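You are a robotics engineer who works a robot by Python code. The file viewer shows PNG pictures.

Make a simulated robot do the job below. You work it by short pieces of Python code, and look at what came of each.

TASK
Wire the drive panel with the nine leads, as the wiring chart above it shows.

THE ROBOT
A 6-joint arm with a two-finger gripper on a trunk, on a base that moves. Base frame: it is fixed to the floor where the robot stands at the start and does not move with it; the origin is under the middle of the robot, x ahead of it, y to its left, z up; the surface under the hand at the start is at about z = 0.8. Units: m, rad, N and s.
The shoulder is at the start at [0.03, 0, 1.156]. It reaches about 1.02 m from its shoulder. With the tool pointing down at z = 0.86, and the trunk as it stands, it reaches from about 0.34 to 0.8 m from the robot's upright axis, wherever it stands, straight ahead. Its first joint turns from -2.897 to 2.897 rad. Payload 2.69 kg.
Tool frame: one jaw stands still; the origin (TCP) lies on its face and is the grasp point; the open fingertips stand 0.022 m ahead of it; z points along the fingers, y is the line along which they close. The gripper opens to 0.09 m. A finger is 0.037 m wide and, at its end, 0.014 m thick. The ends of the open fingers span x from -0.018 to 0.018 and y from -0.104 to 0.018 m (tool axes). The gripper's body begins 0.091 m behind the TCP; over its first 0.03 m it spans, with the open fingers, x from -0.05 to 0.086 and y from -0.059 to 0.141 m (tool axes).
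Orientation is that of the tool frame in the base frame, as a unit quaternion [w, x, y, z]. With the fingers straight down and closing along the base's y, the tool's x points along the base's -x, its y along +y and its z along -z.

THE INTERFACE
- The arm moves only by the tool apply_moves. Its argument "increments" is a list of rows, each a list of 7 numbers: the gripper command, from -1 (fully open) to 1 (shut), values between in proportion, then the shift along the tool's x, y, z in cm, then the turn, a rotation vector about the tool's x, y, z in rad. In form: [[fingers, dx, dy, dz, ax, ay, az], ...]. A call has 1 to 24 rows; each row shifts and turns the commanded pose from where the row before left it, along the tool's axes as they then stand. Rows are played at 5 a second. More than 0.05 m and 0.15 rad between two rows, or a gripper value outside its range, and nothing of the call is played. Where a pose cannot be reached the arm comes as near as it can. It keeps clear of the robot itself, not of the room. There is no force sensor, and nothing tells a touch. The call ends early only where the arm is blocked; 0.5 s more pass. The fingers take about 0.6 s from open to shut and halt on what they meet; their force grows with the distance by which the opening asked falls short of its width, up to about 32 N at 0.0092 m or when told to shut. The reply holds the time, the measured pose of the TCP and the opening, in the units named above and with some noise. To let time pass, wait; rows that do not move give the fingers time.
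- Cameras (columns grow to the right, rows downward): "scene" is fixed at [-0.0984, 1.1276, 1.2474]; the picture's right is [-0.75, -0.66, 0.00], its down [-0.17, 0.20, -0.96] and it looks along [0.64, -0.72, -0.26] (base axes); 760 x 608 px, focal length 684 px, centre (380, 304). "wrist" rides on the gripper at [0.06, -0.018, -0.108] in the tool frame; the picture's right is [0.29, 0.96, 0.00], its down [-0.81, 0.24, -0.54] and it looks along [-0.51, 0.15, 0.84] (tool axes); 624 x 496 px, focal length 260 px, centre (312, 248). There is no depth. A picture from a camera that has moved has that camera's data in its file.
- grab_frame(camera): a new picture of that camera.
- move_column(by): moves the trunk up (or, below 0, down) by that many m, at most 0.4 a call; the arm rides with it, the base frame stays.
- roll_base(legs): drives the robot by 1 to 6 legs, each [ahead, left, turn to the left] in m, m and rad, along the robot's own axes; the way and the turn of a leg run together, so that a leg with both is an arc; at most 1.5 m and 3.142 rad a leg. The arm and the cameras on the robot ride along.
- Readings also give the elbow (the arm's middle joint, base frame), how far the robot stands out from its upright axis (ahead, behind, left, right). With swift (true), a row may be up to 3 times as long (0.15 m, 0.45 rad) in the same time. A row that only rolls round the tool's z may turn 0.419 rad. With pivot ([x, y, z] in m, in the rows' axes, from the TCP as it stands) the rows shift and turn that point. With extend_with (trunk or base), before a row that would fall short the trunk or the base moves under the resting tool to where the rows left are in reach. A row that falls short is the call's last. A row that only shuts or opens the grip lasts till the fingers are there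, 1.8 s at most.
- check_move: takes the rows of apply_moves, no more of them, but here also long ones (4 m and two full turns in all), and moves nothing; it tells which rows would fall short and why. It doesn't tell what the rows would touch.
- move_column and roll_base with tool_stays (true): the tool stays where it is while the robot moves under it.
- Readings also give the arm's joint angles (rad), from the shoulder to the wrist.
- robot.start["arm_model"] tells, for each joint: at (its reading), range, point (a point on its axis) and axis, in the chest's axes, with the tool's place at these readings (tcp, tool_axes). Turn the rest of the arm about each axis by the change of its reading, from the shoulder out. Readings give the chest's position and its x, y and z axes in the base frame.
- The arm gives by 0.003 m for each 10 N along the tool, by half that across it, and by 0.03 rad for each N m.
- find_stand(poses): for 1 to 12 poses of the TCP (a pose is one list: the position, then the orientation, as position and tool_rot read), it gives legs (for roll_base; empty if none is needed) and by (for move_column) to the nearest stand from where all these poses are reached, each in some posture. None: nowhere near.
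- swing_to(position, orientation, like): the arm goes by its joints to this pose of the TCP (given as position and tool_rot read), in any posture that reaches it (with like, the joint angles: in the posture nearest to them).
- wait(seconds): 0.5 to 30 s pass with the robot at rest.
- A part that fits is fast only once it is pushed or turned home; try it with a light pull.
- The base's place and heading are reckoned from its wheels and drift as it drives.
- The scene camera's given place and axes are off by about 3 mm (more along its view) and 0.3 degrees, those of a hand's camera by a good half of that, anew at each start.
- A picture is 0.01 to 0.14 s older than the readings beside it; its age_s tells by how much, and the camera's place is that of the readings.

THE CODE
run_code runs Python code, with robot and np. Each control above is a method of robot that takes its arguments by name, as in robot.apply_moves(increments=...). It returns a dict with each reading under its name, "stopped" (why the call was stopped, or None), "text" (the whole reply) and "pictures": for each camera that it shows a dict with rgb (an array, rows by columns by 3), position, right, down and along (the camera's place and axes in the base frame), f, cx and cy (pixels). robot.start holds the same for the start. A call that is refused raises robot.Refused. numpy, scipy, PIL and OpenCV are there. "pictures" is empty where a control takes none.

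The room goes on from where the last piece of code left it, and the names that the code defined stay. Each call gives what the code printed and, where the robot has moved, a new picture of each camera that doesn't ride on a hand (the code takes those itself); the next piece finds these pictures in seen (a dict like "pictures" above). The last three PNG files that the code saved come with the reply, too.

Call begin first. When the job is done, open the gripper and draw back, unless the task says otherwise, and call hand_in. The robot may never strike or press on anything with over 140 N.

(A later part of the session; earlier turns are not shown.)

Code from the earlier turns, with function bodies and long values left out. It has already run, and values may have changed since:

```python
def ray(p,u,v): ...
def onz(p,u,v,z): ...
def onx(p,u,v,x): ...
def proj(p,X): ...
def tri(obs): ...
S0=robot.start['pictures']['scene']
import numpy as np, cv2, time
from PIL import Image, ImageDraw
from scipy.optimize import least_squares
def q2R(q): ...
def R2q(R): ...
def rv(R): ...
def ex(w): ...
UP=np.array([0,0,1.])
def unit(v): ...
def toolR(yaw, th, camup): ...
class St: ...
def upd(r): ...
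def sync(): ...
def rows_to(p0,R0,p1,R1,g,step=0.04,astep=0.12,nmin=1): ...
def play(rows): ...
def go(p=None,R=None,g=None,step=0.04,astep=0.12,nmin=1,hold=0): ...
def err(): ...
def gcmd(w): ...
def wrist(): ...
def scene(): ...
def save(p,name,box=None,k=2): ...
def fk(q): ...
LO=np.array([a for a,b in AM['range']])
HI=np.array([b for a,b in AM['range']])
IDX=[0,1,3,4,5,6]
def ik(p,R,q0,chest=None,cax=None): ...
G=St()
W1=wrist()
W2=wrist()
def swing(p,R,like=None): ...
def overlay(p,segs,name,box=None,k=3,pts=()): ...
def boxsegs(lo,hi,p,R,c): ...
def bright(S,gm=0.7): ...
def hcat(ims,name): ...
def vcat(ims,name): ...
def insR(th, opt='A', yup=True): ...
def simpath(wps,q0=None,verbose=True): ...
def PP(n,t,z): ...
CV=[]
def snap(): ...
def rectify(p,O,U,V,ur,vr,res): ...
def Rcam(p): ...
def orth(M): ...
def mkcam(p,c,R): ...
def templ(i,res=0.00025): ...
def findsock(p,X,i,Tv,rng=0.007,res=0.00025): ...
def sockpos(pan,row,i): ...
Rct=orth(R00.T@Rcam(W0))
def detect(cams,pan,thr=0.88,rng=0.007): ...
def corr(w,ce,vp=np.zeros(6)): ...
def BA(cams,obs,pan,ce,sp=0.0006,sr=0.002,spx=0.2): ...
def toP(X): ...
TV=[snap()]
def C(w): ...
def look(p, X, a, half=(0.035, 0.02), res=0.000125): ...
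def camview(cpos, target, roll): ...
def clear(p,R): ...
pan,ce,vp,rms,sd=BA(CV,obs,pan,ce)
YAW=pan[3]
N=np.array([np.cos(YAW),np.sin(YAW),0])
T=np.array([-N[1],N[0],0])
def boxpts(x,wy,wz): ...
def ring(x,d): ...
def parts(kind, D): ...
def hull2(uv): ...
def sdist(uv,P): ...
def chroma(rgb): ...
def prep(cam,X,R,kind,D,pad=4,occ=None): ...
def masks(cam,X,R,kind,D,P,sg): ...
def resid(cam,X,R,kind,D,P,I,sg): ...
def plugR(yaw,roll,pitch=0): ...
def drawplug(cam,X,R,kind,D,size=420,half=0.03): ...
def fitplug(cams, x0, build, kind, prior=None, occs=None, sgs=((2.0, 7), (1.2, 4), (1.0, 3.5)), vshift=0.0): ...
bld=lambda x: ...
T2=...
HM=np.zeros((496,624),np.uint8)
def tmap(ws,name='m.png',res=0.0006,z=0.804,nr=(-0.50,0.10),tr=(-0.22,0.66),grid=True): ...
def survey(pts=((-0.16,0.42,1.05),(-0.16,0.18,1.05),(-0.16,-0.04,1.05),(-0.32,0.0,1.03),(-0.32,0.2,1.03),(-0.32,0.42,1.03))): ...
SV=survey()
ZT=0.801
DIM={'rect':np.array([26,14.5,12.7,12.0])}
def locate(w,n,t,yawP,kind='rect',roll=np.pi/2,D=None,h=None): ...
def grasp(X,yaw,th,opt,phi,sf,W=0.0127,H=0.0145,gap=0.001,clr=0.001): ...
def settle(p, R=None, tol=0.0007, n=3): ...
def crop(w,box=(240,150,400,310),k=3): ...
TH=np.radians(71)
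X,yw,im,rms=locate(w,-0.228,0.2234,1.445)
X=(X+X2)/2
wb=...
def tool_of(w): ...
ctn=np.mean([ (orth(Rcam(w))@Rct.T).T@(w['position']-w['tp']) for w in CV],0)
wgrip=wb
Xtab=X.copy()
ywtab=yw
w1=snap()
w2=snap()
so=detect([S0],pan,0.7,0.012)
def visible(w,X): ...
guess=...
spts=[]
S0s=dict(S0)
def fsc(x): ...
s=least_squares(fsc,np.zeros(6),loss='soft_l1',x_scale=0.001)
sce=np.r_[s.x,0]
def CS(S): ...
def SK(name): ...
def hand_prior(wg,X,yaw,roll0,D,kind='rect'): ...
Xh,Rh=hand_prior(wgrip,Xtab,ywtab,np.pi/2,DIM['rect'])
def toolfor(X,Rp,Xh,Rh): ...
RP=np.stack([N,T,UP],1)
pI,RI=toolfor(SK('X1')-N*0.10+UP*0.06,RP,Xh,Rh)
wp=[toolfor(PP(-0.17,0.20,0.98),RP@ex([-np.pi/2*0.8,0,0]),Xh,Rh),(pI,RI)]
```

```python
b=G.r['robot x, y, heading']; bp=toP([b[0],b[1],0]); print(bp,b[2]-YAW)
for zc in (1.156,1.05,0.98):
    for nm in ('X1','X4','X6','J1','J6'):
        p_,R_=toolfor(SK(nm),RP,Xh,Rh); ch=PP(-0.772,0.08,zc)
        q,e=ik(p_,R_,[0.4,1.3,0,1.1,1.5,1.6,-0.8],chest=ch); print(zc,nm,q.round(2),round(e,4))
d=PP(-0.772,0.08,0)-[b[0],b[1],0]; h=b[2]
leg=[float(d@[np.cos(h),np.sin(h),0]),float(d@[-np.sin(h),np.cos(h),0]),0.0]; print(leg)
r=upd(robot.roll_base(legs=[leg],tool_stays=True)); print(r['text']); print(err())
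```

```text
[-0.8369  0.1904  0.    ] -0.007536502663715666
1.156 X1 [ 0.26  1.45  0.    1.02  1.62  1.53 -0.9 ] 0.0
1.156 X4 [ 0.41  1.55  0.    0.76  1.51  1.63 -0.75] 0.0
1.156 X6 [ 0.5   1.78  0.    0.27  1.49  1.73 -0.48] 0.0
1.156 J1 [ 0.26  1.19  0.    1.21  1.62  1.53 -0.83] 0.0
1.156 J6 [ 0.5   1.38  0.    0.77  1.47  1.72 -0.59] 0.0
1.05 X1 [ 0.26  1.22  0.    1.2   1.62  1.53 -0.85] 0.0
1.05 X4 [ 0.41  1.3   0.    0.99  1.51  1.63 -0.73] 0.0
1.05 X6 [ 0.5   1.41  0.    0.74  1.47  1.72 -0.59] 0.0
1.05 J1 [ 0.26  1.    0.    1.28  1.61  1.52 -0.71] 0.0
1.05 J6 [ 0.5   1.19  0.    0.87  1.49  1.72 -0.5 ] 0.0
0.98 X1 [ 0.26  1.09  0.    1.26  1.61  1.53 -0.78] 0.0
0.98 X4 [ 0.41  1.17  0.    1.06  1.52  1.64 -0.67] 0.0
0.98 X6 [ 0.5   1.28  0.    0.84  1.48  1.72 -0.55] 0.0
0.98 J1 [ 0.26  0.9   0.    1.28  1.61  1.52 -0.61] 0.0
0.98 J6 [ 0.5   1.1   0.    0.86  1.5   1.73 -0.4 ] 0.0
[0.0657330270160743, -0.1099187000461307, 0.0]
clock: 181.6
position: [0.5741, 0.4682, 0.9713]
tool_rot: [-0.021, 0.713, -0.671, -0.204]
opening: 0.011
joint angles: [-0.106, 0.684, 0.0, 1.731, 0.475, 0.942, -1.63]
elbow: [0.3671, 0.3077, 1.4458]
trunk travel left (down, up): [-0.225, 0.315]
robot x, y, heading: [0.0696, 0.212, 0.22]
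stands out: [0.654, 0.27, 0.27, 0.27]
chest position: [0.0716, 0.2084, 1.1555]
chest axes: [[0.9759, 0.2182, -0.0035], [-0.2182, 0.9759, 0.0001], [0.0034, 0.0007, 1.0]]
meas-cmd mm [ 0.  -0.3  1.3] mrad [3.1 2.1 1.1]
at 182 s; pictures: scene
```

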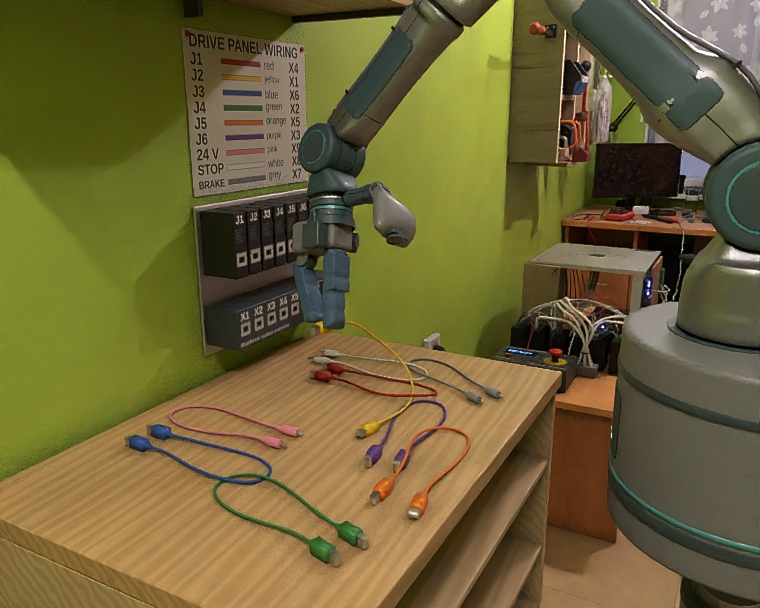

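```python
HM2=HM.copy(); cv2.fillPoly(HM2,[np.array([(0,270),(200,175),(270,160),(300,170),(305,260),(250,295),(160,370),(0,400)])],1)
def refine(w,use=None):
    c=C(w); ob=detect([c],pan,0.88,0.008)
    def f(x):
        cc=corr(w,ce,x); return np.r_[np.ravel([(proj(cc,sockpos(pan,o[1],o[2]))-o[3])/0.1 for o in ob]),x[:3]/0.005,x[3:]/0.01]
    s=least_squares(f,np.zeros(6),loss='soft_l1',x_scale=0.001); return corr(w,ce,s.x)
RES=0.00025; TR=(-0.175,0.175); ZR=(0.855,1.095)
tt=np.arange(TR[1],TR[0],-RES); zz=np.arange(ZR[1],ZR[0],-RES)
XX=PP(0,0,0)+tt[None,:,None]*T+zz[:,None,None]*UP
acc=np.zeros(XX.shape[:2]);wsum=np.zeros(XX.shape[:2])
srcs=[(refine(W1),HM),(refine(W2),HM)]+[(corr(w,ce,v),HM if k<9 else HM2) for k,(w,v) in enumerate(zip(CV,vp)) if k not in(6,7,8)]
for c,hm in srcs:
    uv=proj(c,XX).astype(np.float32)-0.5; g=cv2.remap(c['rgb'].astype(np.float32).min(2),uv[...,0],uv[...,1],cv2.INTER_CUBIC)
    m=cv2.remap(1-cv2.dilate(hm,np.ones((9,9),np.uint8)),uv[...,0],uv[...,1],cv2.INTER_NEAREST).astype(np.float32)
    m*=((XX-c['position'])@c['along']>0.02)
    su=np.hypot(*np.moveaxis(np.gradient(uv,axis=1),2,0)); sv=np.hypot(*np.moveaxis(np.gradient(uv,axis=0),2,0))
    m=cv2.GaussianBlur(cv2.erode(m,np.ones((21,21),np.uint8)),(0,0),5)*m
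    wt=m*np.minimum(su,sv)**4; g=g/np.percentile(g[m>0.5],97)
    acc+=g*wt; wsum+=wt
REF=(acc/np.maximum(wsum,1e-12)).astype(np.float32)
Image.fromarray(np.clip(REF*220,0,255).astype(np.uint8)).save('ref.png')
```

```text
at 182 s; pictures: ref.png
```

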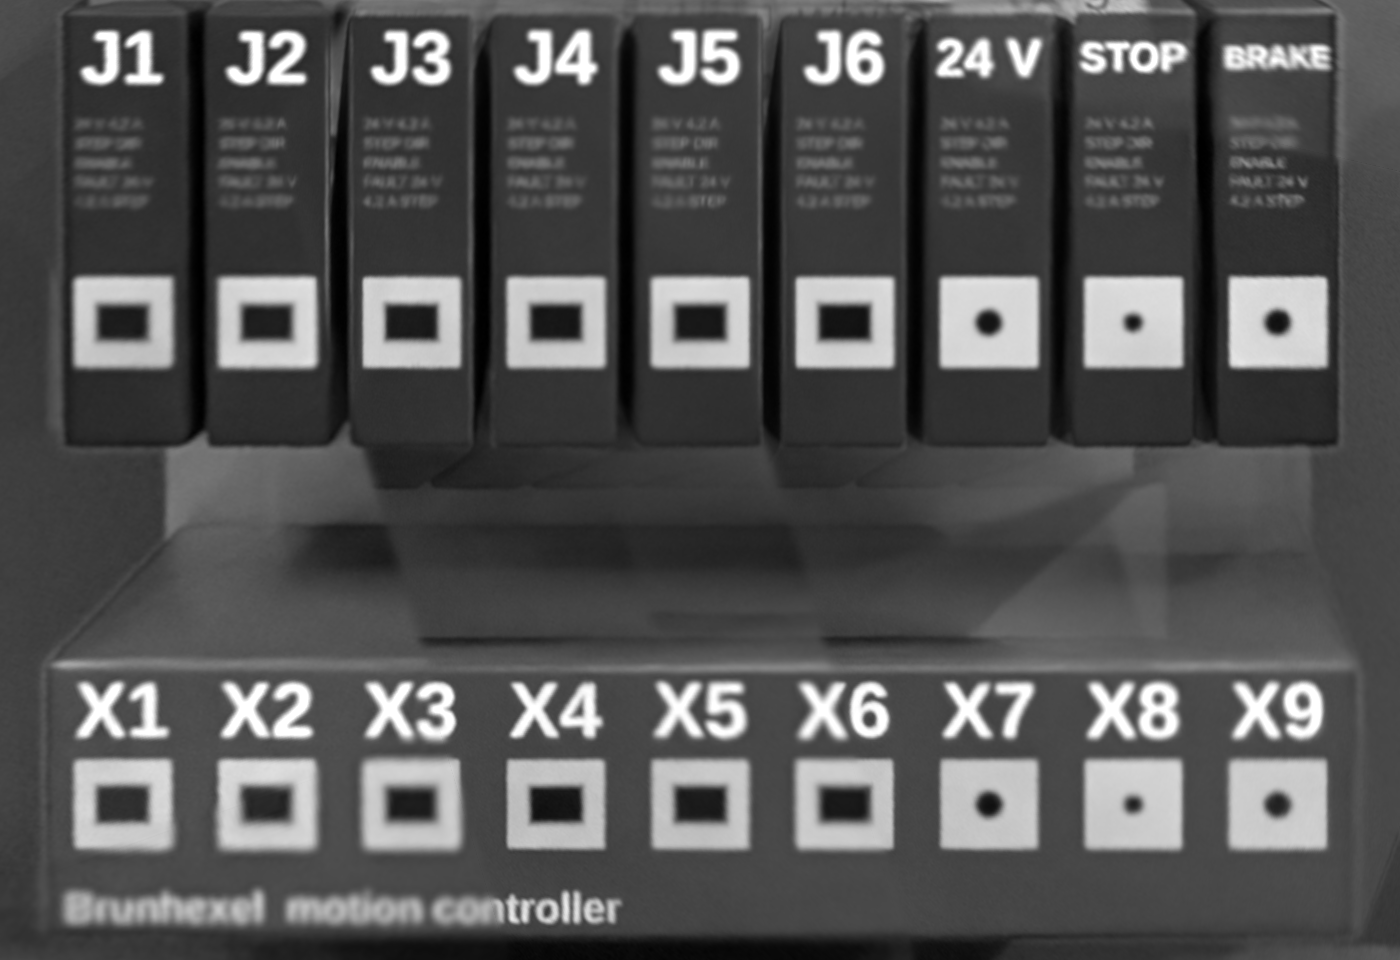

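```python
lib4=r'''
def upd(r):
    if 'position' in r:
        G.r=r; G.p=G.DR@np.array(r['position'])+G.Dt; G.R=G.DR@q2R(r['tool_rot']); G.q=np.array(r['joint angles']); G.open=r['opening']
        G.chest=G.DR@np.array(r['chest position'])+G.Dt; G.cax=G.DR@np.array(r['chest axes']).T
    return r
def wrist():
    w=robot.grab_frame(camera='wrist')['pictures']['wrist']
    return mkcam(w,G.DR@w['position']+G.Dt,G.DR@Rcam(w))
def swing(p,R,like=None):
    kw=dict(position=[float(v) for v in G.DR.T@(np.array(p)-G.Dt)],orientation=R2q(G.DR.T@R))
    if like is not None: kw['like']=[float(v) for v in like]
    r=upd(robot.swing_to(**kw)); G.cp=np.array(p,float); G.cR=R.copy()
    if r['stopped']: print('STOPPED',r['text']); sync(); raise RuntimeError('stopped')
    return r
def ik(p,R,q0,chest=None,cax=None):
    chest=G.chest if chest is None else np.array(chest); cax=G.cax if cax is None else cax
    pl=cax.T@(np.array(p)-chest);Rl=cax.T@R
    def f(x):
        q=np.zeros(7);q[IDX]=x
        pp,RR,_=fk(q)
        return np.r_[pp-pl,0.3*rv(RR@Rl.T)]
    x0=np.clip(np.array(q0,float)[IDX],LO[IDX]+1e-3,HI[IDX]-1e-3)
    s=least_squares(f,x0,bounds=(LO[IDX],HI[IDX]),max_nfev=60)
    q=np.zeros(7);q[IDX]=s.x
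    return q,np.linalg.norm(s.fun)
def redrift(Rd_,td):
    # apply x -> Rd_ x + td to the reading frame
    G.DR=Rd_@G.DR; G.Dt=Rd_@G.Dt+td; G.cp=Rd_@G.cp+td; G.cR=Rd_@G.cR; upd(G.r)
PATCH=[]
for i in range(9):
    t=(4-i)*pan[4]
    PATCH+=[('bX%d'%(i+1),t,pan[2],0.0145,0.013),('lX%d'%(i+1),t,pan[2]+0.0235,0.015,0.009),('bJ%d'%(i+1),t,pan[2]+pan[5],0.014,0.014),('sJ%d'%(i+1),t+0.002,pan[2]+pan[5]+0.040,0.0115,0.014),('lJ%d'%(i+1),t,pan[2]+pan[5]+0.066,0.0145,0.009)]
PATCH+=[('br%d'%k,t,0.868,0.016,0.006) for k,t in enumerate((0.14,0.105,0.07,0.035))]
def findpatch(c,P,rng,hm=None):
    nm,t,z,ht,hz=P; i0=int(round((TR[1]-t)/RES)); j0=int(round((ZR[1]-z)/RES)); a=int(ht/RES); b=int(hz/RES); r=int(rng/RES)
    X=PP(0,TR[1]-i0*RES,ZR[1]-j0*RES)
    cs=np.array([X+sa*ht*T+sb*hz*UP for sa in(-1,1) for sb in(-1,1)])
    if ((cs-c['position'])@c['along']).min()<0.03: return None
    u=proj(c,cs); H,Wd=c['rgb'].shape[:2]
    if u.min()<1 or u[:,0].max()>Wd-1 or u[:,1].max()>H-1: return None
    if hm is not None and (hm[u[:,1].astype(int),u[:,0].astype(int)].any() or hm[int(u[:,1].mean()),int(u[:,0].mean())]): return None
    su=np.linalg.norm(u[2]-u[0])/(2*a); sv=np.linalg.norm(u[1]-u[0])/(2*b)
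    if min(su,sv)<0.08: return None
    tp=cv2.GaussianBlur(REF[j0-b:j0+b+1,i0-a:i0+a+1],(0,0),sigmaX=max(0.1,np.sqrt(max((0.8/su)**2-4,0))),sigmaY=max(0.1,np.sqrt(max((0.8/sv)**2-4,0))))
    XX=X-(np.arange(-a-r,a+r+1)*RES)[None,:,None]*T-(np.arange(-b-r,b+r+1)*RES)[:,None,None]*UP
    uv=proj(c,XX).astype(np.float32)-0.5
    g=cv2.remap(c['rgb'].min(2).astype(np.float32),uv[...,0],uv[...,1],cv2.INTER_CUBIC,borderMode=cv2.BORDER_REPLICATE)
    m=cv2.matchTemplate(g,tp,cv2.TM_CCOEFF_NORMED); y,x=np.unravel_index(m.argmax(),m.shape)
    if min(x,y)==0 or max(x,y)==2*r: return None
    dx=0.5*(m[y,x-1]-m[y,x+1])/(m[y,x-1]-2*m[y,x]+m[y,x+1]); dy=0.5*(m[y-1,x]-m[y+1,x])/(m[y-1,x]-2*m[y,x]+m[y+1,x])
    return X,proj(c,X-(x+dx-r)*RES*T-(y+dy-r)*RES*UP),float(m.max()),nm
def locpanel(w,sp=0.0008,sr=0.002,rng=0.005,hm=None):
    hm=HM2 if hm is None else hm; x=np.zeros(6); ob=[]; rms=9
    for rg in (rng,0.002):
        c=corr(w,ce,x); ob=[o for o in (findpatch(c,P,rg,hm) for P in PATCH) if o and o[2]>(0.85 if o[3][0]=='s' else 0.9)]
        if len(ob)==0: return C(w),np.zeros(6),0,9
        Xs=np.array([o[0] for o in ob]);U=np.array([o[1] for o in ob])
        f=lambda x:np.r_[((proj(corr(w,ce,x),Xs)-U)/0.2).ravel(),x[:3]/sp,x[3:]/sr]
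        s=least_squares(f,x,loss='soft_l1',x_scale=0.001); x=s.x; rms=np.sqrt(np.mean(s.fun[:-6]**2))*0.2
    return corr(w,ce,x),x,len(ob),rms
def tool_true(c):
    # tool pose from a corrected wrist camera
    Rn=Rcam(c)@ex(ce[3:6]).T; R=Rn@Rct.T; return c['position']-Rn@ce[:3]-R@ctn,R
def cam_tool(w):
    # the corrected wrist camera in tool axes
    d=mkcam(w,ctn+Rct@ce[:3],Rct@ex(ce[3:6])); d['f']=w['f']*(1+ce[6]); return d
'''
open('lib4.py','w').write(lib4); G.DR=np.eye(3); G.Dt=np.zeros(3); exec(lib4); upd(G.r)
r=upd(robot.move_column(by=-0.09,tool_stays=True)); print(err())
simpath(wp)
DV=[]
go(*wp[0]); DV.append(snap()); go(*wp[1]); DV.append(snap()); S1=scene(); print(G.open,G.q)
for w in DV:
    c,x,n_,rms=locpanel(w,0.005,0.005,0.01); print((x*1000).round(2),n_,rms)
save(DV[-1],'w.png'); save(bright(S1),'s.png',(200,200,440,400),5)
```

```text
meas-cmd mm [0.  0.2 1.6] mrad [ 1.3  3.9 -1.3]
[-0.12  0.35  0.    1.96  0.54  0.52 -0.27] err 0.0000 dq 0.21
[ 0.3   0.96  0.    1.67  1.59  1.56 -1.06] err 0.0000 dq 0.31
0.011 [ 0.307  0.955  0.     1.681  1.588  1.567 -1.07 ]
[0. 0. 0. 0. 0. 0.] 0 9
[0. 0. 0. 0. 0. 0.] 0 9
at 191 s; pictures: scene, w.png, s.png
```

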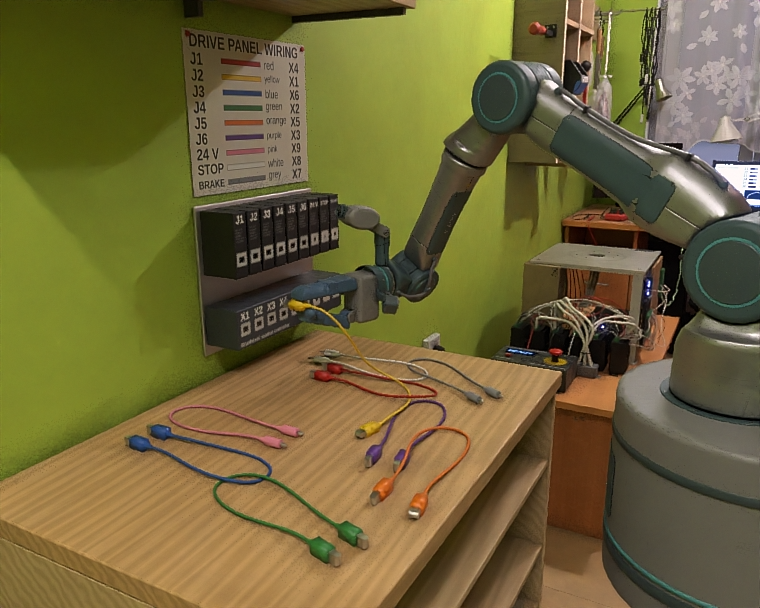

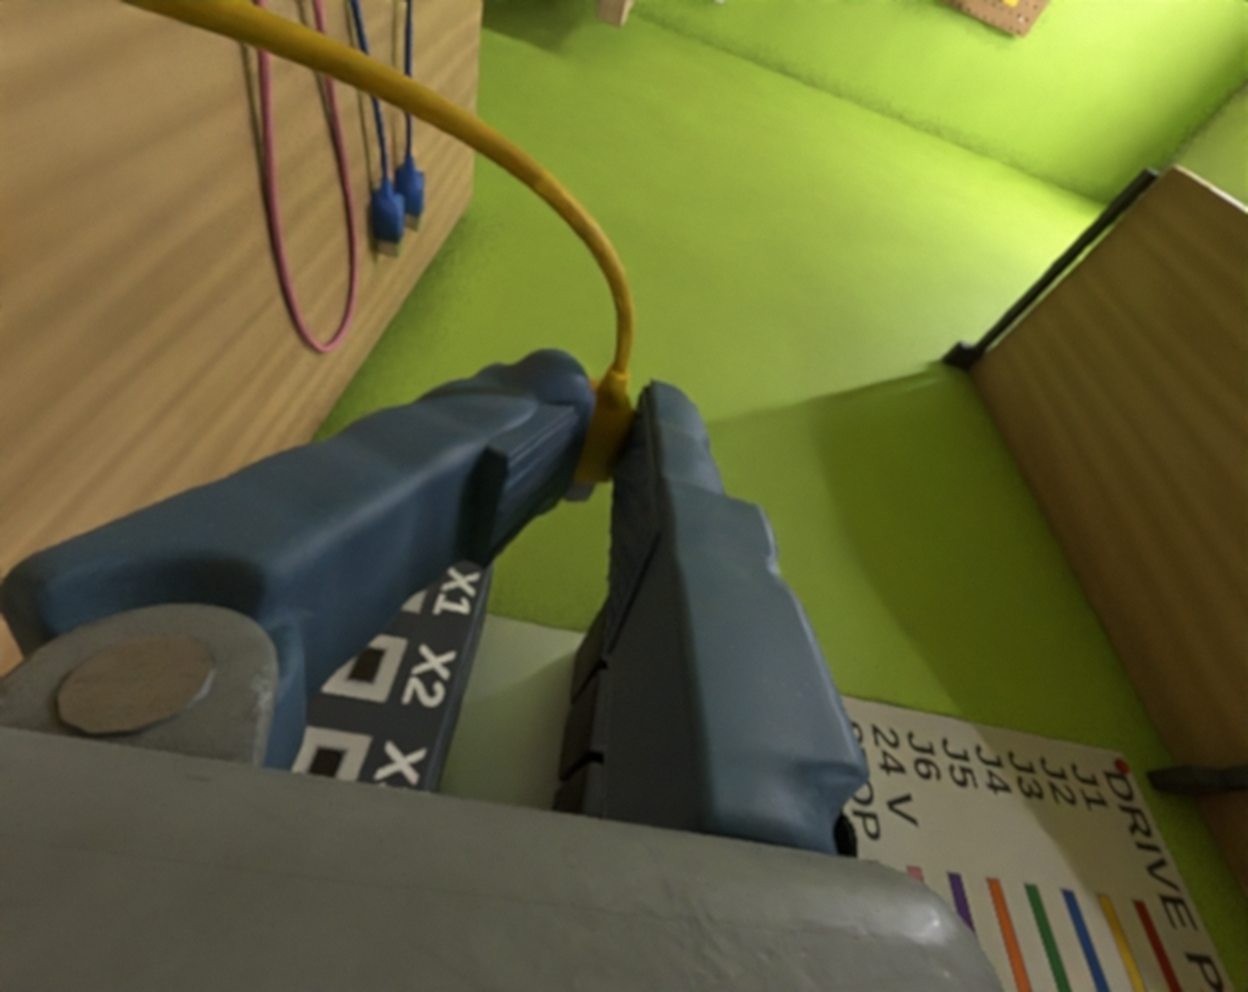

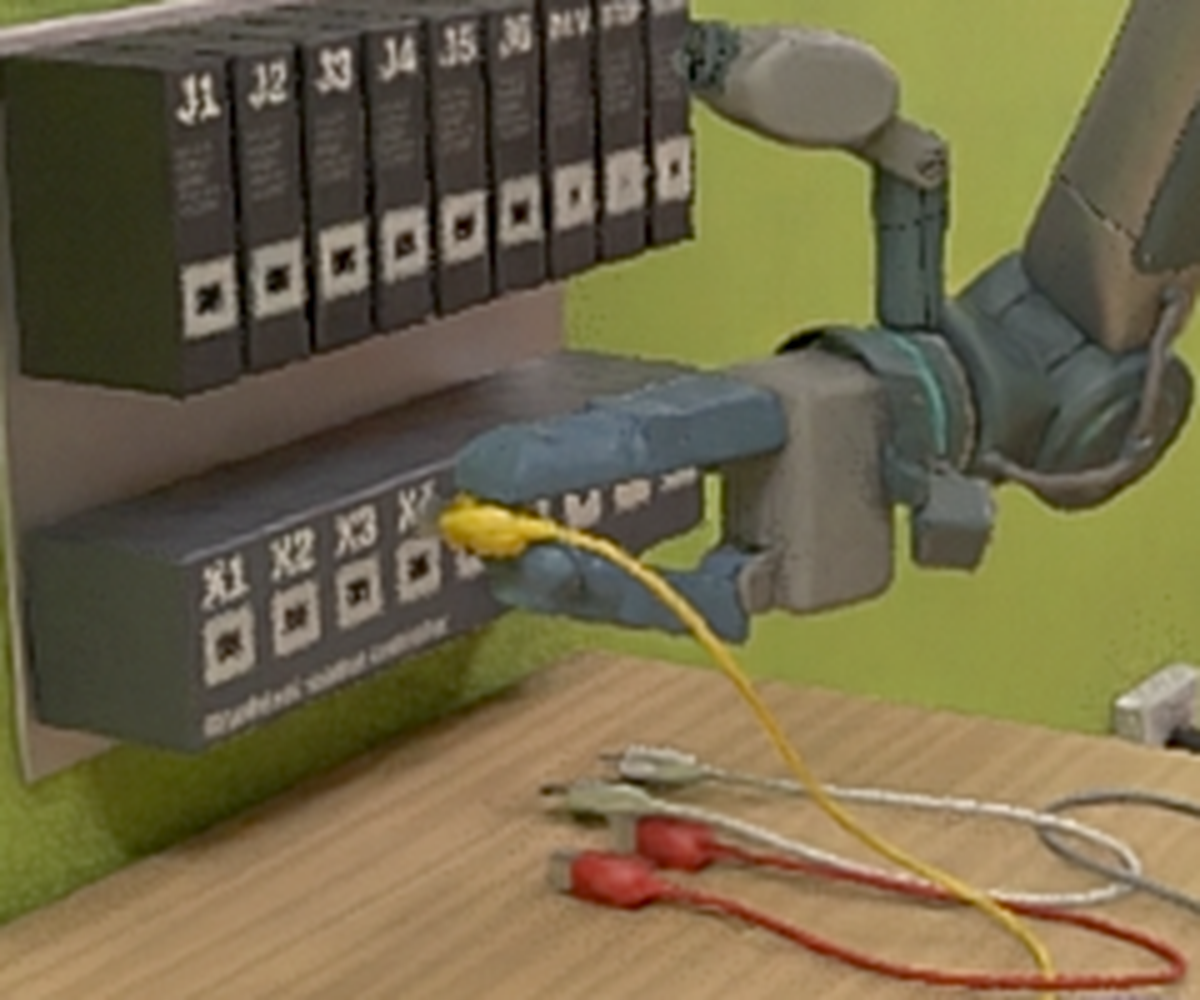

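```python
DV=[];SS=[]
for n_,t_,z_ in ((-0.10,0.02,0.955),(-0.06,-0.02,0.94),(-0.06,0.05,0.96)):
    go(*toolfor(PP(n_,t_,z_),RP,Xh,Rh)); DV.append(snap()); SS.append(scene())
    c,x,k,rms=locpanel(DV[-1],0.005,0.003,0.01); print((x*1000).round(2),k,rms)
w=DV[0]; ct_=cam_tool(w)
tp,tR=tool_true(locpanel(w,0.005,0.003,0.01)[0])
hcat([drawplug(ct_,Xh,Rh,'rect',DIM['rect'],800),drawplug(CS(SS[0]),tp+tR@Xh,tR@Rh,'rect',DIM['rect'],800)],'f.png'); save(w,'w.png',None,1.5)
```

```text
[ 0.24 -0.49  0.67  0.09 -0.03 -0.05] 1 0.0012090298922235662
[ 1.98  0.62  1.94  0.18 -1.84  1.74] 13 0.13042663026176257
[ 0.49  0.26  0.21 -0.2  -0.03 -0.26] 3 0.015343442370841379
at 194 s; pictures: scene, f.png, w.png
```

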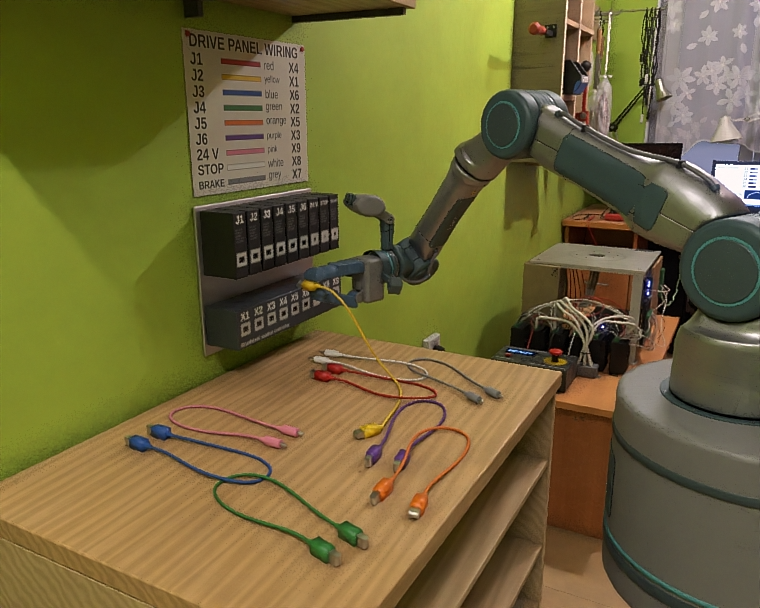

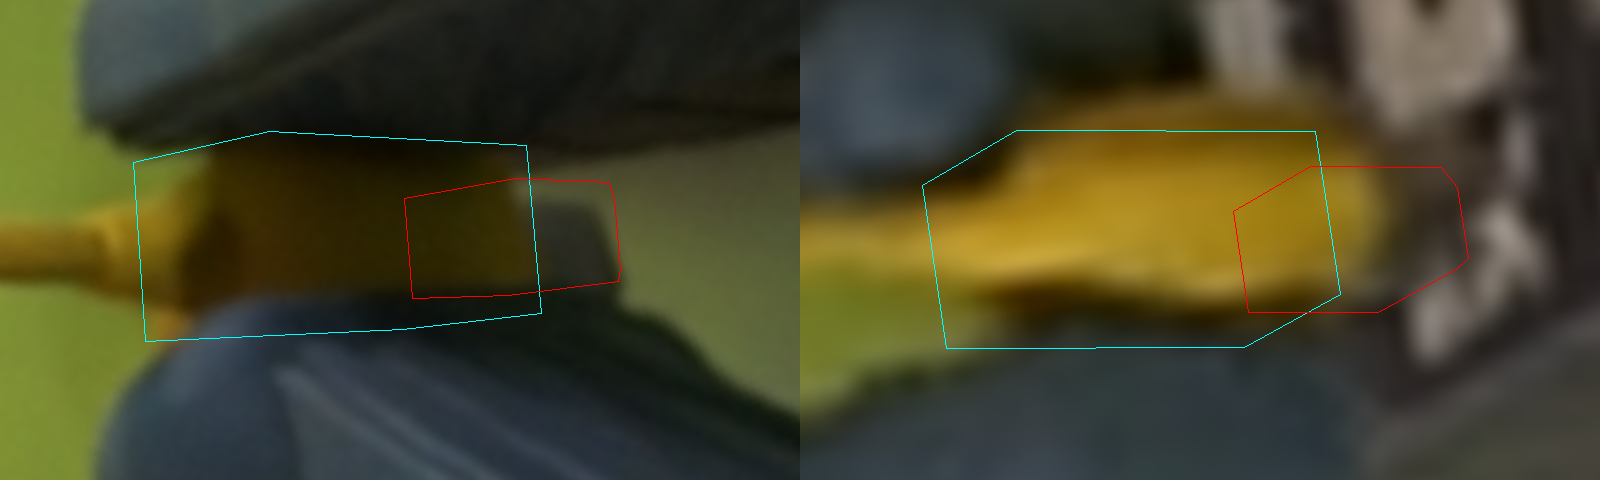

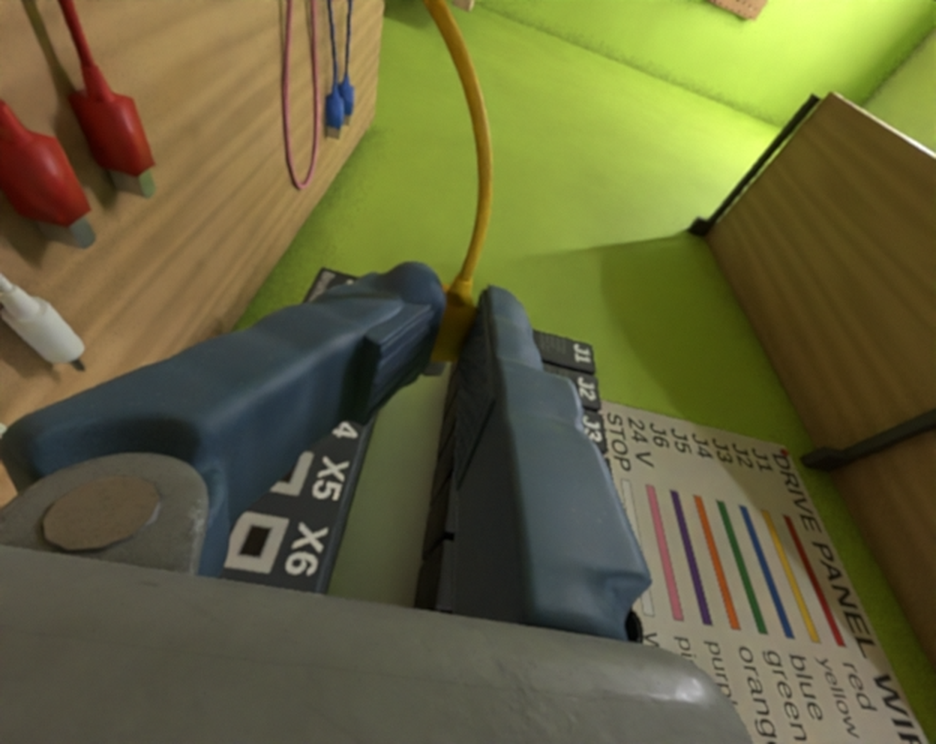

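```python
im=cv2.GaussianBlur(w2['rgb'].astype(float),(0,0),0.6)
jaw=((im[...,2]+14>im[...,0])&(im.sum(2)<400))
base=np.zeros((496,624),np.uint8); cv2.fillPoly(base,[np.array([(0,280),(130,225),(250,170),(295,165),(305,200),(318,184),(345,190),(365,240),(388,250),(400,290),(438,385),(432,425),(480,445),(510,496),(0,496)])],1)
m=(jaw&(base>0)).astype(np.uint8)
cv2.fillPoly(m,[np.array([(0,290),(60,268),(200,250),(225,285),(160,345),(152,380),(303,405),(306,260),(330,200),(345,215),(360,250),(384,255),(432,385),(428,425),(480,448),(503,496),(0,496)])],1)
m=cv2.morphologyEx(m,cv2.MORPH_OPEN,np.ones((4,4),np.uint8)); m=cv2.morphologyEx(m,cv2.MORPH_CLOSE,np.ones((3,3),np.uint8))
n_,lab=cv2.connectedComponents(m); HMC=(lab==lab[480,200]).astype(np.uint8)
v=w2['rgb'].copy(); e=cv2.morphologyEx(HMC,cv2.MORPH_GRADIENT,np.ones((2,2),np.uint8))>0; v[e]=[255,0,0]; save(v,'w.png',(0,150,520,496),2.5)
OCC=cv2.dilate(HMC,np.ones((4,4),np.uint8))>0
def fit_hand(ws,Xh,Rh,kind,D,extra=(),sig=(1.5,0.6,0.8,6,4,3)):
    # x: shifts along plug axis, tool y, across (mm); turns about axis, across, tool y (0.01 rad)
    a=Rh[:,0]; yv=np.array([0,1.,0]); pr=np.cross(a,yv); B=np.stack([a,yv,pr],1); Bw=np.stack([a,pr,yv],1); c0=Xh-a*0.02
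    def b(x):
        dR=ex(Bw@x[3:6]/100); return c0+B@x[:3]/1000+dR@(Xh-c0),dR@Rh,D
    cams=[cam_tool(w) for w in ws]+list(extra); occ=[OCC]*len(ws)+[None]*len(extra)
    x,cs,rms,_=fitplug(cams,np.zeros(6),b,kind,prior=lambda x:x/np.array(sig),occs=occ,sgs=((1.6,5),(1.0,3.5)))
    X,R,_=b(x); return X,R,x,[drawplug(c,X,R,kind,D,600) for c in cams]
ims=[]
for ws in ([w1],[w2],[wgrip]):
    X_,R_,x,im_=fit_hand(ws,Xh,Rh,'rect',DIM['rect']); print(x.round(2),(X_+R_[:,0]*0.0135)*1000); ims+=im_
hcat(ims,'f.png')
```

```text
[  1.89  -1.45  -1.65 -34.47  -4.41   1.61] [-27.025   -9.3433  27.9296]
[  2.29  -1.43  -2.26 -35.3   -5.22  -0.46] [-27.4402  -9.4598  27.9417]
[ -3.81  -1.62   1.92 -20.5   -5.11  -3.68] [-23.2927  -9.543   21.1228]
at 194 s; pictures: w.png, f.png
```

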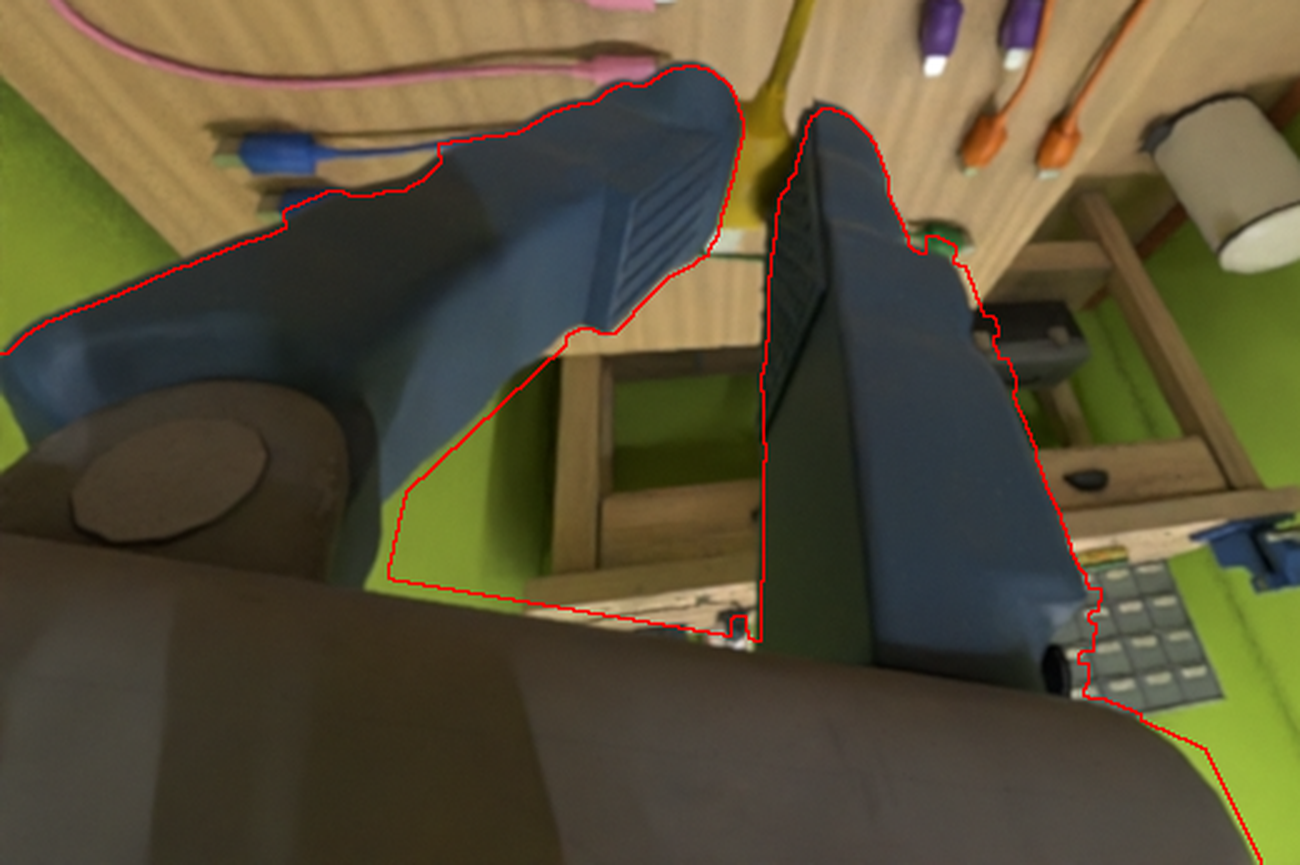

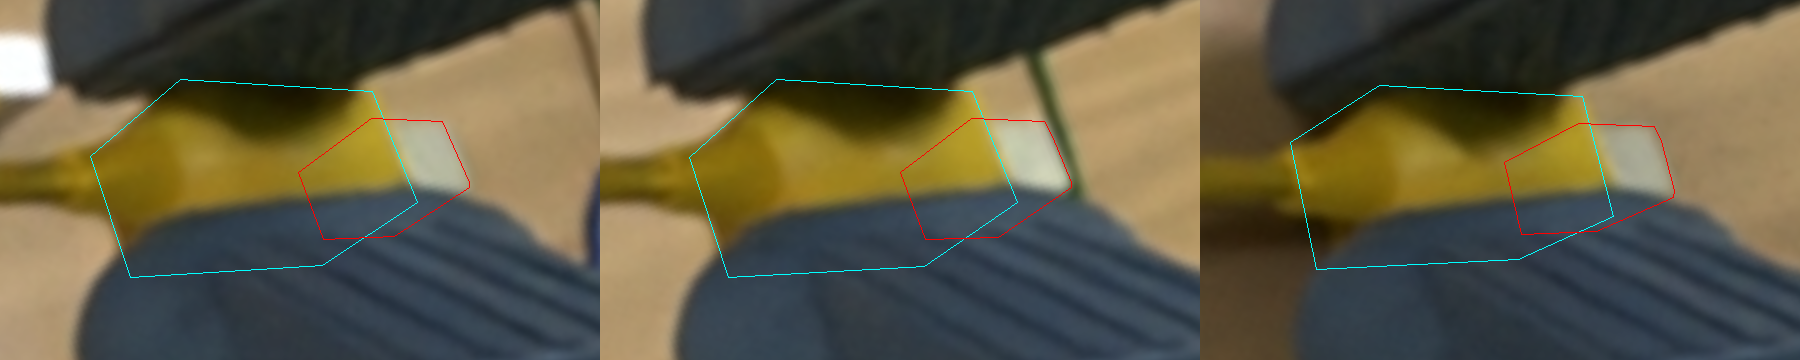

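```python
DV=[]
for n_,t_,z_ in ((-0.06,-0.02,0.94),(-0.05,-0.04,0.95),(-0.05,-0.02,0.97),(-0.07,-0.04,0.93)):
    go(*toolfor(PP(n_,t_,z_),RP,Xh,Rh)); DV.append(snap())
HM2=cv2.dilate(HMC,np.ones((5,5),np.uint8))
xs=[]
for w in DV:
    c,x,k,rms=locpanel(w,0.005,0.002,0.008); print((x*1000).round(2),k,round(rms,3)); xs.append(x)
dx=np.mean(xs,0); redrift(np.eye(3),np.r_[dx[:2],0]); print(G.Dt)
Xh2,Rh2=fit_hand([w1,w2],Xh,Rh,'rect',DIM['rect'])[:2]
go(*toolfor(PP(-0.14,0.12,0.97),RP,Xh,Rh)); go(*wp[0])
pd,Rdn=grasp(PP(-0.205,0.22,0.808),YAW+np.pi/2,TH,'B',np.radians(14),0.005,clr=0.001)
go(pd+UP*0.06,Rdn); go(pd,step=0.01); go(g=gcmd(0.018),hold=3); go(G.cp+UP*0.05,step=0.02)
go(PP(-0.22,0.24,0.89),toolR(YAW+np.pi/2,np.pi/2,False)); w=snap(); save(w,'w.png',None,1.5)
```

```text
[ 2.5   0.71 -0.52  1.34 -0.94  2.3 ] 14 0.124
[ 1.04  0.79  0.01 -0.71 -1.33  0.76] 18 0.124
[ 1.8   1.02 -1.    0.98 -0.39  0.5 ] 15 0.116
[ 0.93  0.83 -0.72  0.56 -0.23  1.52] 14 0.113
[0.0016 0.0008 0.    ]
at 211 s; pictures: scene, w.png
```

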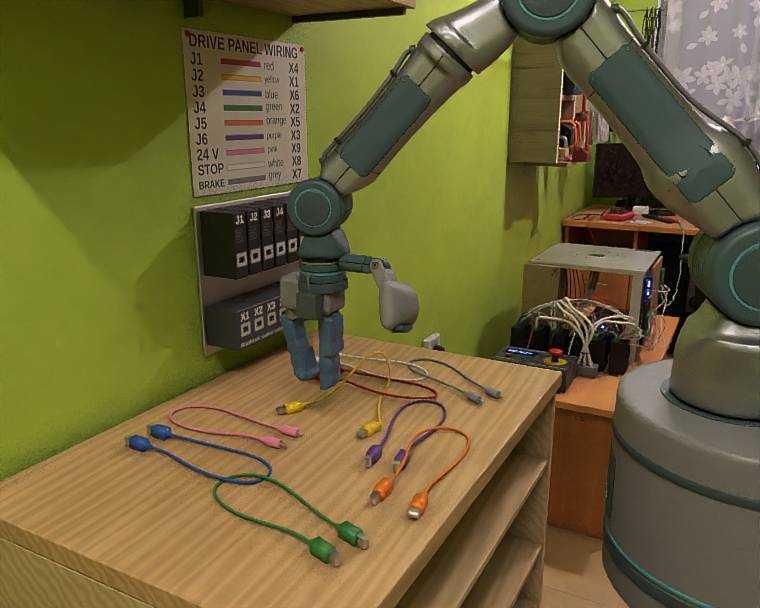

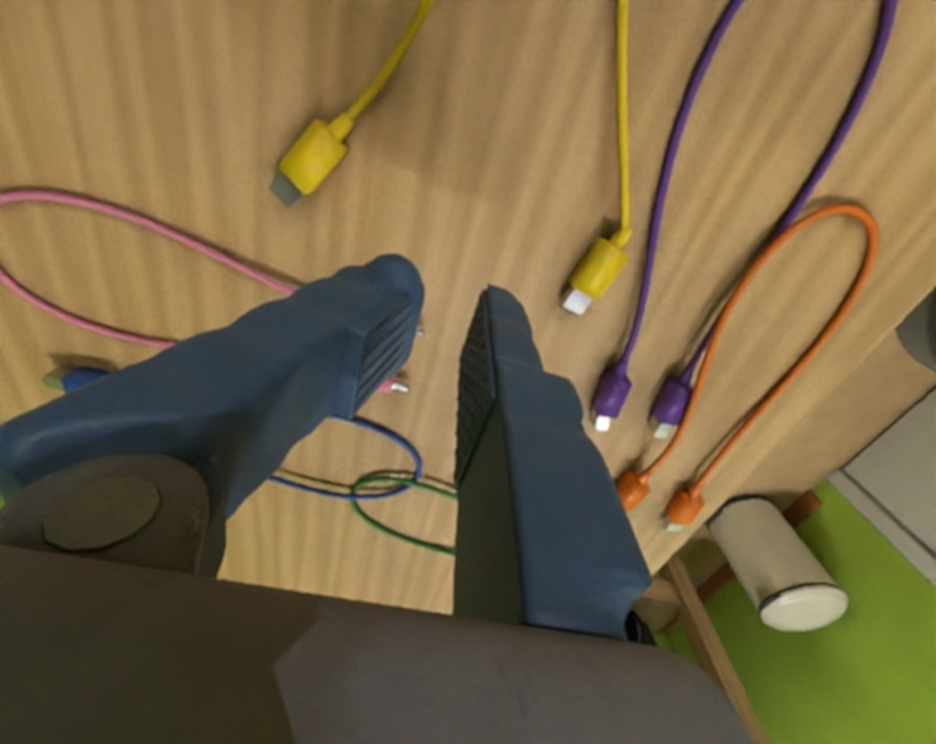

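```python
go(PP(-0.20,0.22,1.0),toolR(YAW,np.radians(85),False)); w=snap(); S=scene()
save(w,'w.png',(0,0,624,330),2); save(bright(S),'s.png',(260,330,460,470),6)
```

```text
at 214 s; pictures: scene, w.png, s.png
```

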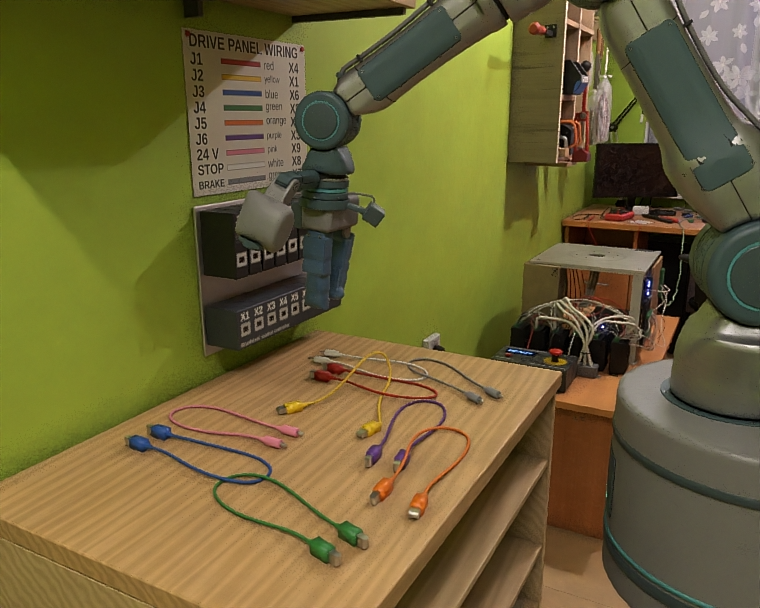

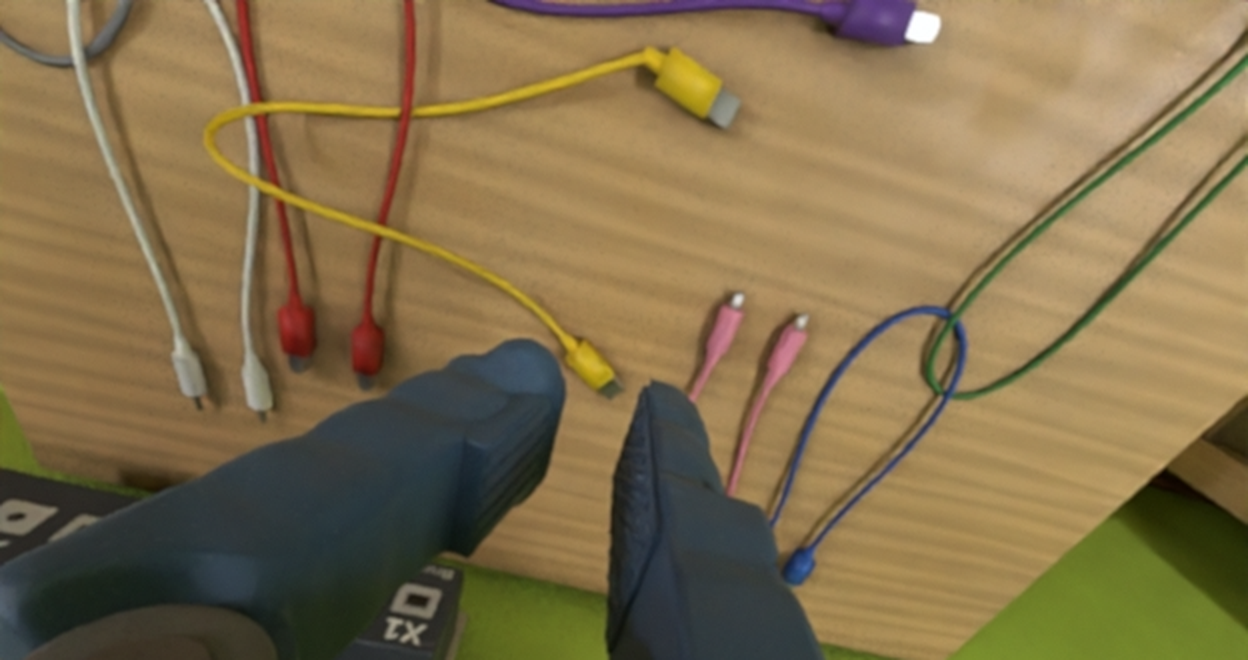

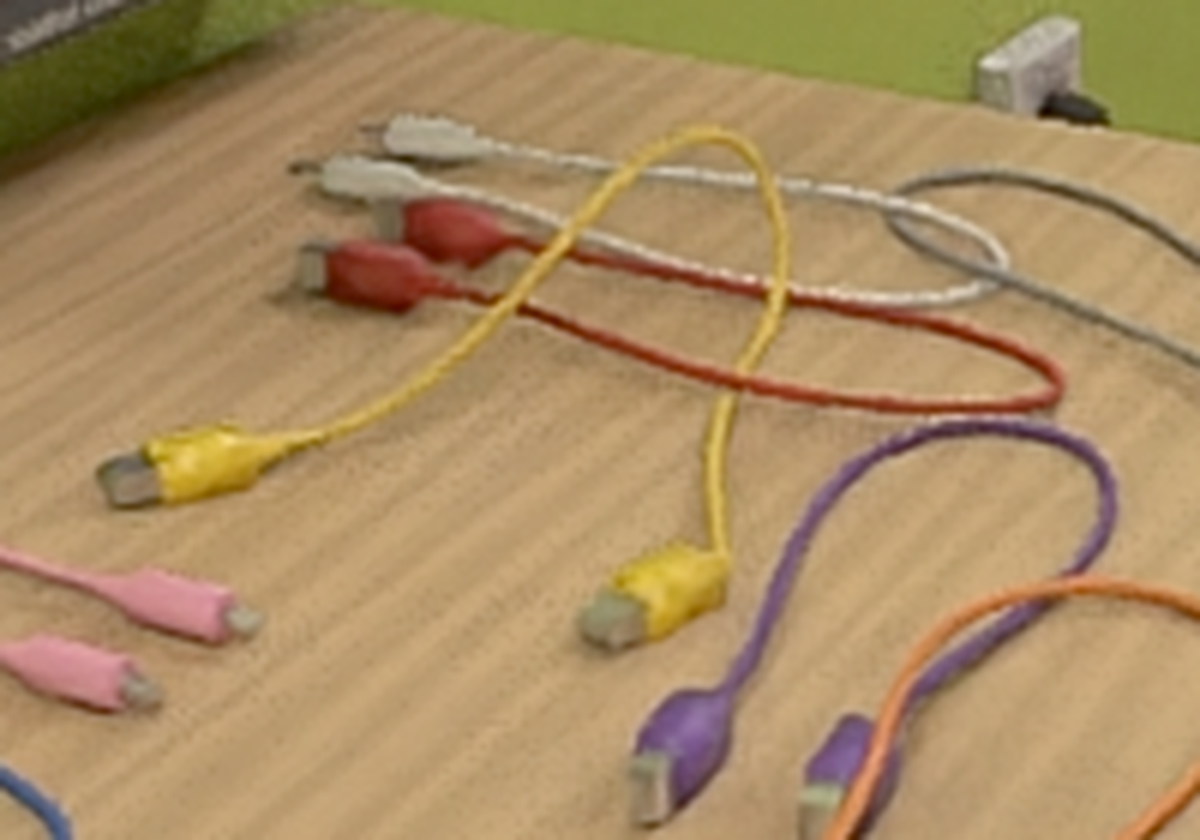

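```python
def pix2P(w,u,v,z=0.808): return toP(onz(C(w),u,v,z))
a1=pix2P(w,604/2,380/2); a0=pix2P(w,572/2,345/2); print(a1,np.arctan2(a1[1]-a0[1],a1[0]-a0[0]))
def locate2(ws,n,t,yawP,kind='rect',D=None,rolls=(0,np.pi/2),S=None):
    # plug resting on the table: fit place, yaw, roll and pitch from several views
    D=DIM[kind] if D is None else D; cams=[C(w) for w in ws]+([CS(S)] if S is not None else []); X0=PP(n,t,0); best=None
    def b(v):
        R=plugR(v[2]/100,v[3]/100,v[4]/100); P=parts(kind,D); low=(np.vstack(P[:2])@R.T)[:,2].min()
        return np.r_[v[:2]/1000,ZT-low],R,D
    for r0 in (rolls if kind=='rect' else (0,)):
        pr=lambda v:np.array([(v[3]-r0*100)/(15 if kind=='rect' else 0.1),v[4]/3])
        xx,cs,rms,sh=fitplug(cams,np.r_[X0[:2]*1000,(YAW+yawP)*100,r0*100,0],b,kind,prior=pr,sgs=((3,9),(1.6,5),(1.0,3.5)),vshift=0.5 if len(cams)>1 else 0)
        print('  fit',toP(b(xx)[0]),'yaw %.3f roll %.2f pitch %.2f rms %.3f'%(xx[2]/100-YAW,xx[3]/100,xx[4]/100,rms))
        if best is None or rms<best[0]: best=(rms,xx,cs)
    X,R,_=b(best[1]); return X,best[1][2]/100,best[1][3]/100,[drawplug(c,X,R,kind,D,400) for c in best[2]]
def viewplug(n,t,yawP,side=0.0,h=0.865,back=0.05):
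    # camera above the plug, jaws ahead of it
    y=YAW+yawP+side; a=np.array([np.cos(y),np.sin(y),0]); R=toolR(y,np.pi/2,False)
    go(PP(n,t,h)+a*back+np.cross(UP,a)*0.012,R); return snap()
yp=np.arctan2(a1[1]-a0[1],a1[0]-a0[0])
wa=viewplug(a1[0],a1[1],yp,0,0.875,0.04); wb=viewplug(a1[0],a1[1],yp,0.8,0.875,0.0)
X,yw,roll,ims=locate2([wa,wb],a1[0],a1[1],yp); hcat(ims,'f.png')
```

```text
[-0.137  0.221  0.808] 0.9887212924610033
  fit [-0.1312  0.2202  0.8134] yaw 0.970 roll -0.07 pitch 0.22 rms 0.414
  fit [-0.1317  0.2201  0.8148] yaw 0.973 roll 1.36 pitch 0.22 rms 0.410
at 219 s; pictures: scene, f.png
```

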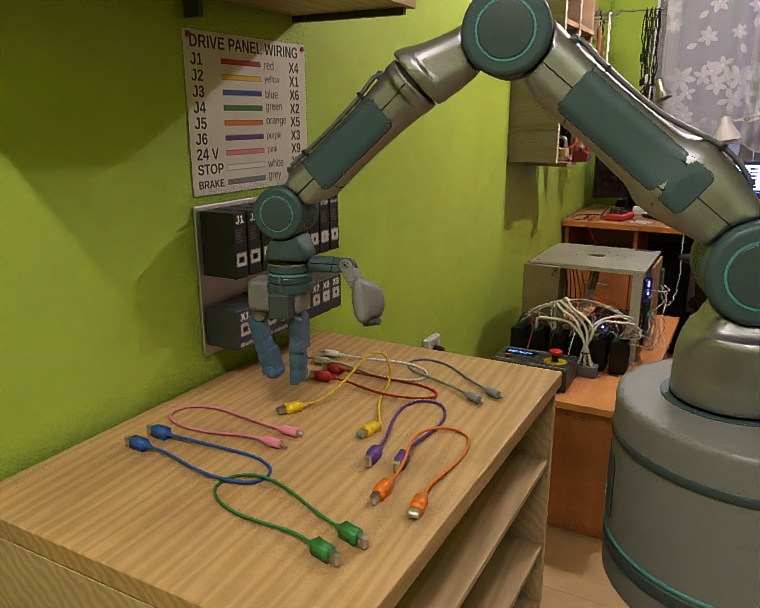

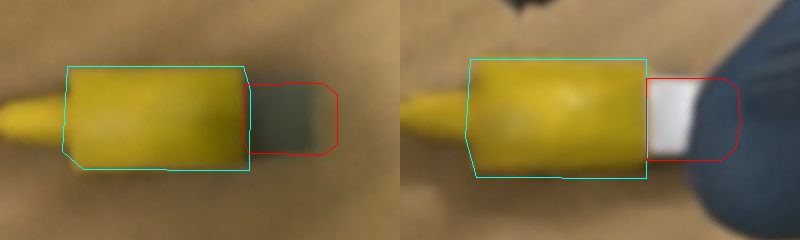

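```python
def pick(X,yw,W,H,th=TH,phi=14,sf=0.0055,clr=0.0005,gap=0.001,pre=0.005):
    pg,Rg=grasp(X,yw,th,'B',np.radians(phi),sf,W=W,H=H,gap=gap,clr=clr)
    go(pg+UP*0.035,Rg,g=gcmd(W+pre)); go(pg+UP*0.004,step=0.015)
    e=settle(pg,Rg); w0=snap(); ops=[G.open]
    for ww in (W-0.0025,0.0):
        go(g=gcmd(ww),hold=3); ops.append(G.open)
    wg=snap(); print('settle',e.round(1),'openings',ops)
    return w0,wg
L=[locate(w_,-0.1315,0.220,0.97,roll=0) for w_ in (wa,wb)]; print([(toP(l[0]),l[1]-YAW) for l in L])
X=L[0][0]*0.6+L[1][0]*0.4; yw=L[0][1]
w0,wg=pick(X,yw,0.0145,0.0127)
go(G.cp+UP*0.06,step=0.015); w1=snap(); print(G.open)
hcat([crop(w_,(255,175,355,275),6) for w_ in (w0,wg,w1)],'w.png')
```

```text
[(array([-0.1338,  0.2208,  0.8074]), np.float64(1.0072457142930802)), (array([-0.1339,  0.2212,  0.8074]), np.float64(0.9914886890860688))]
settle [ 0.7  0.6 -0.6] openings [0.0194, 0.0138, 0.0123]
0.0121
at 227 s; pictures: scene, w.png
```

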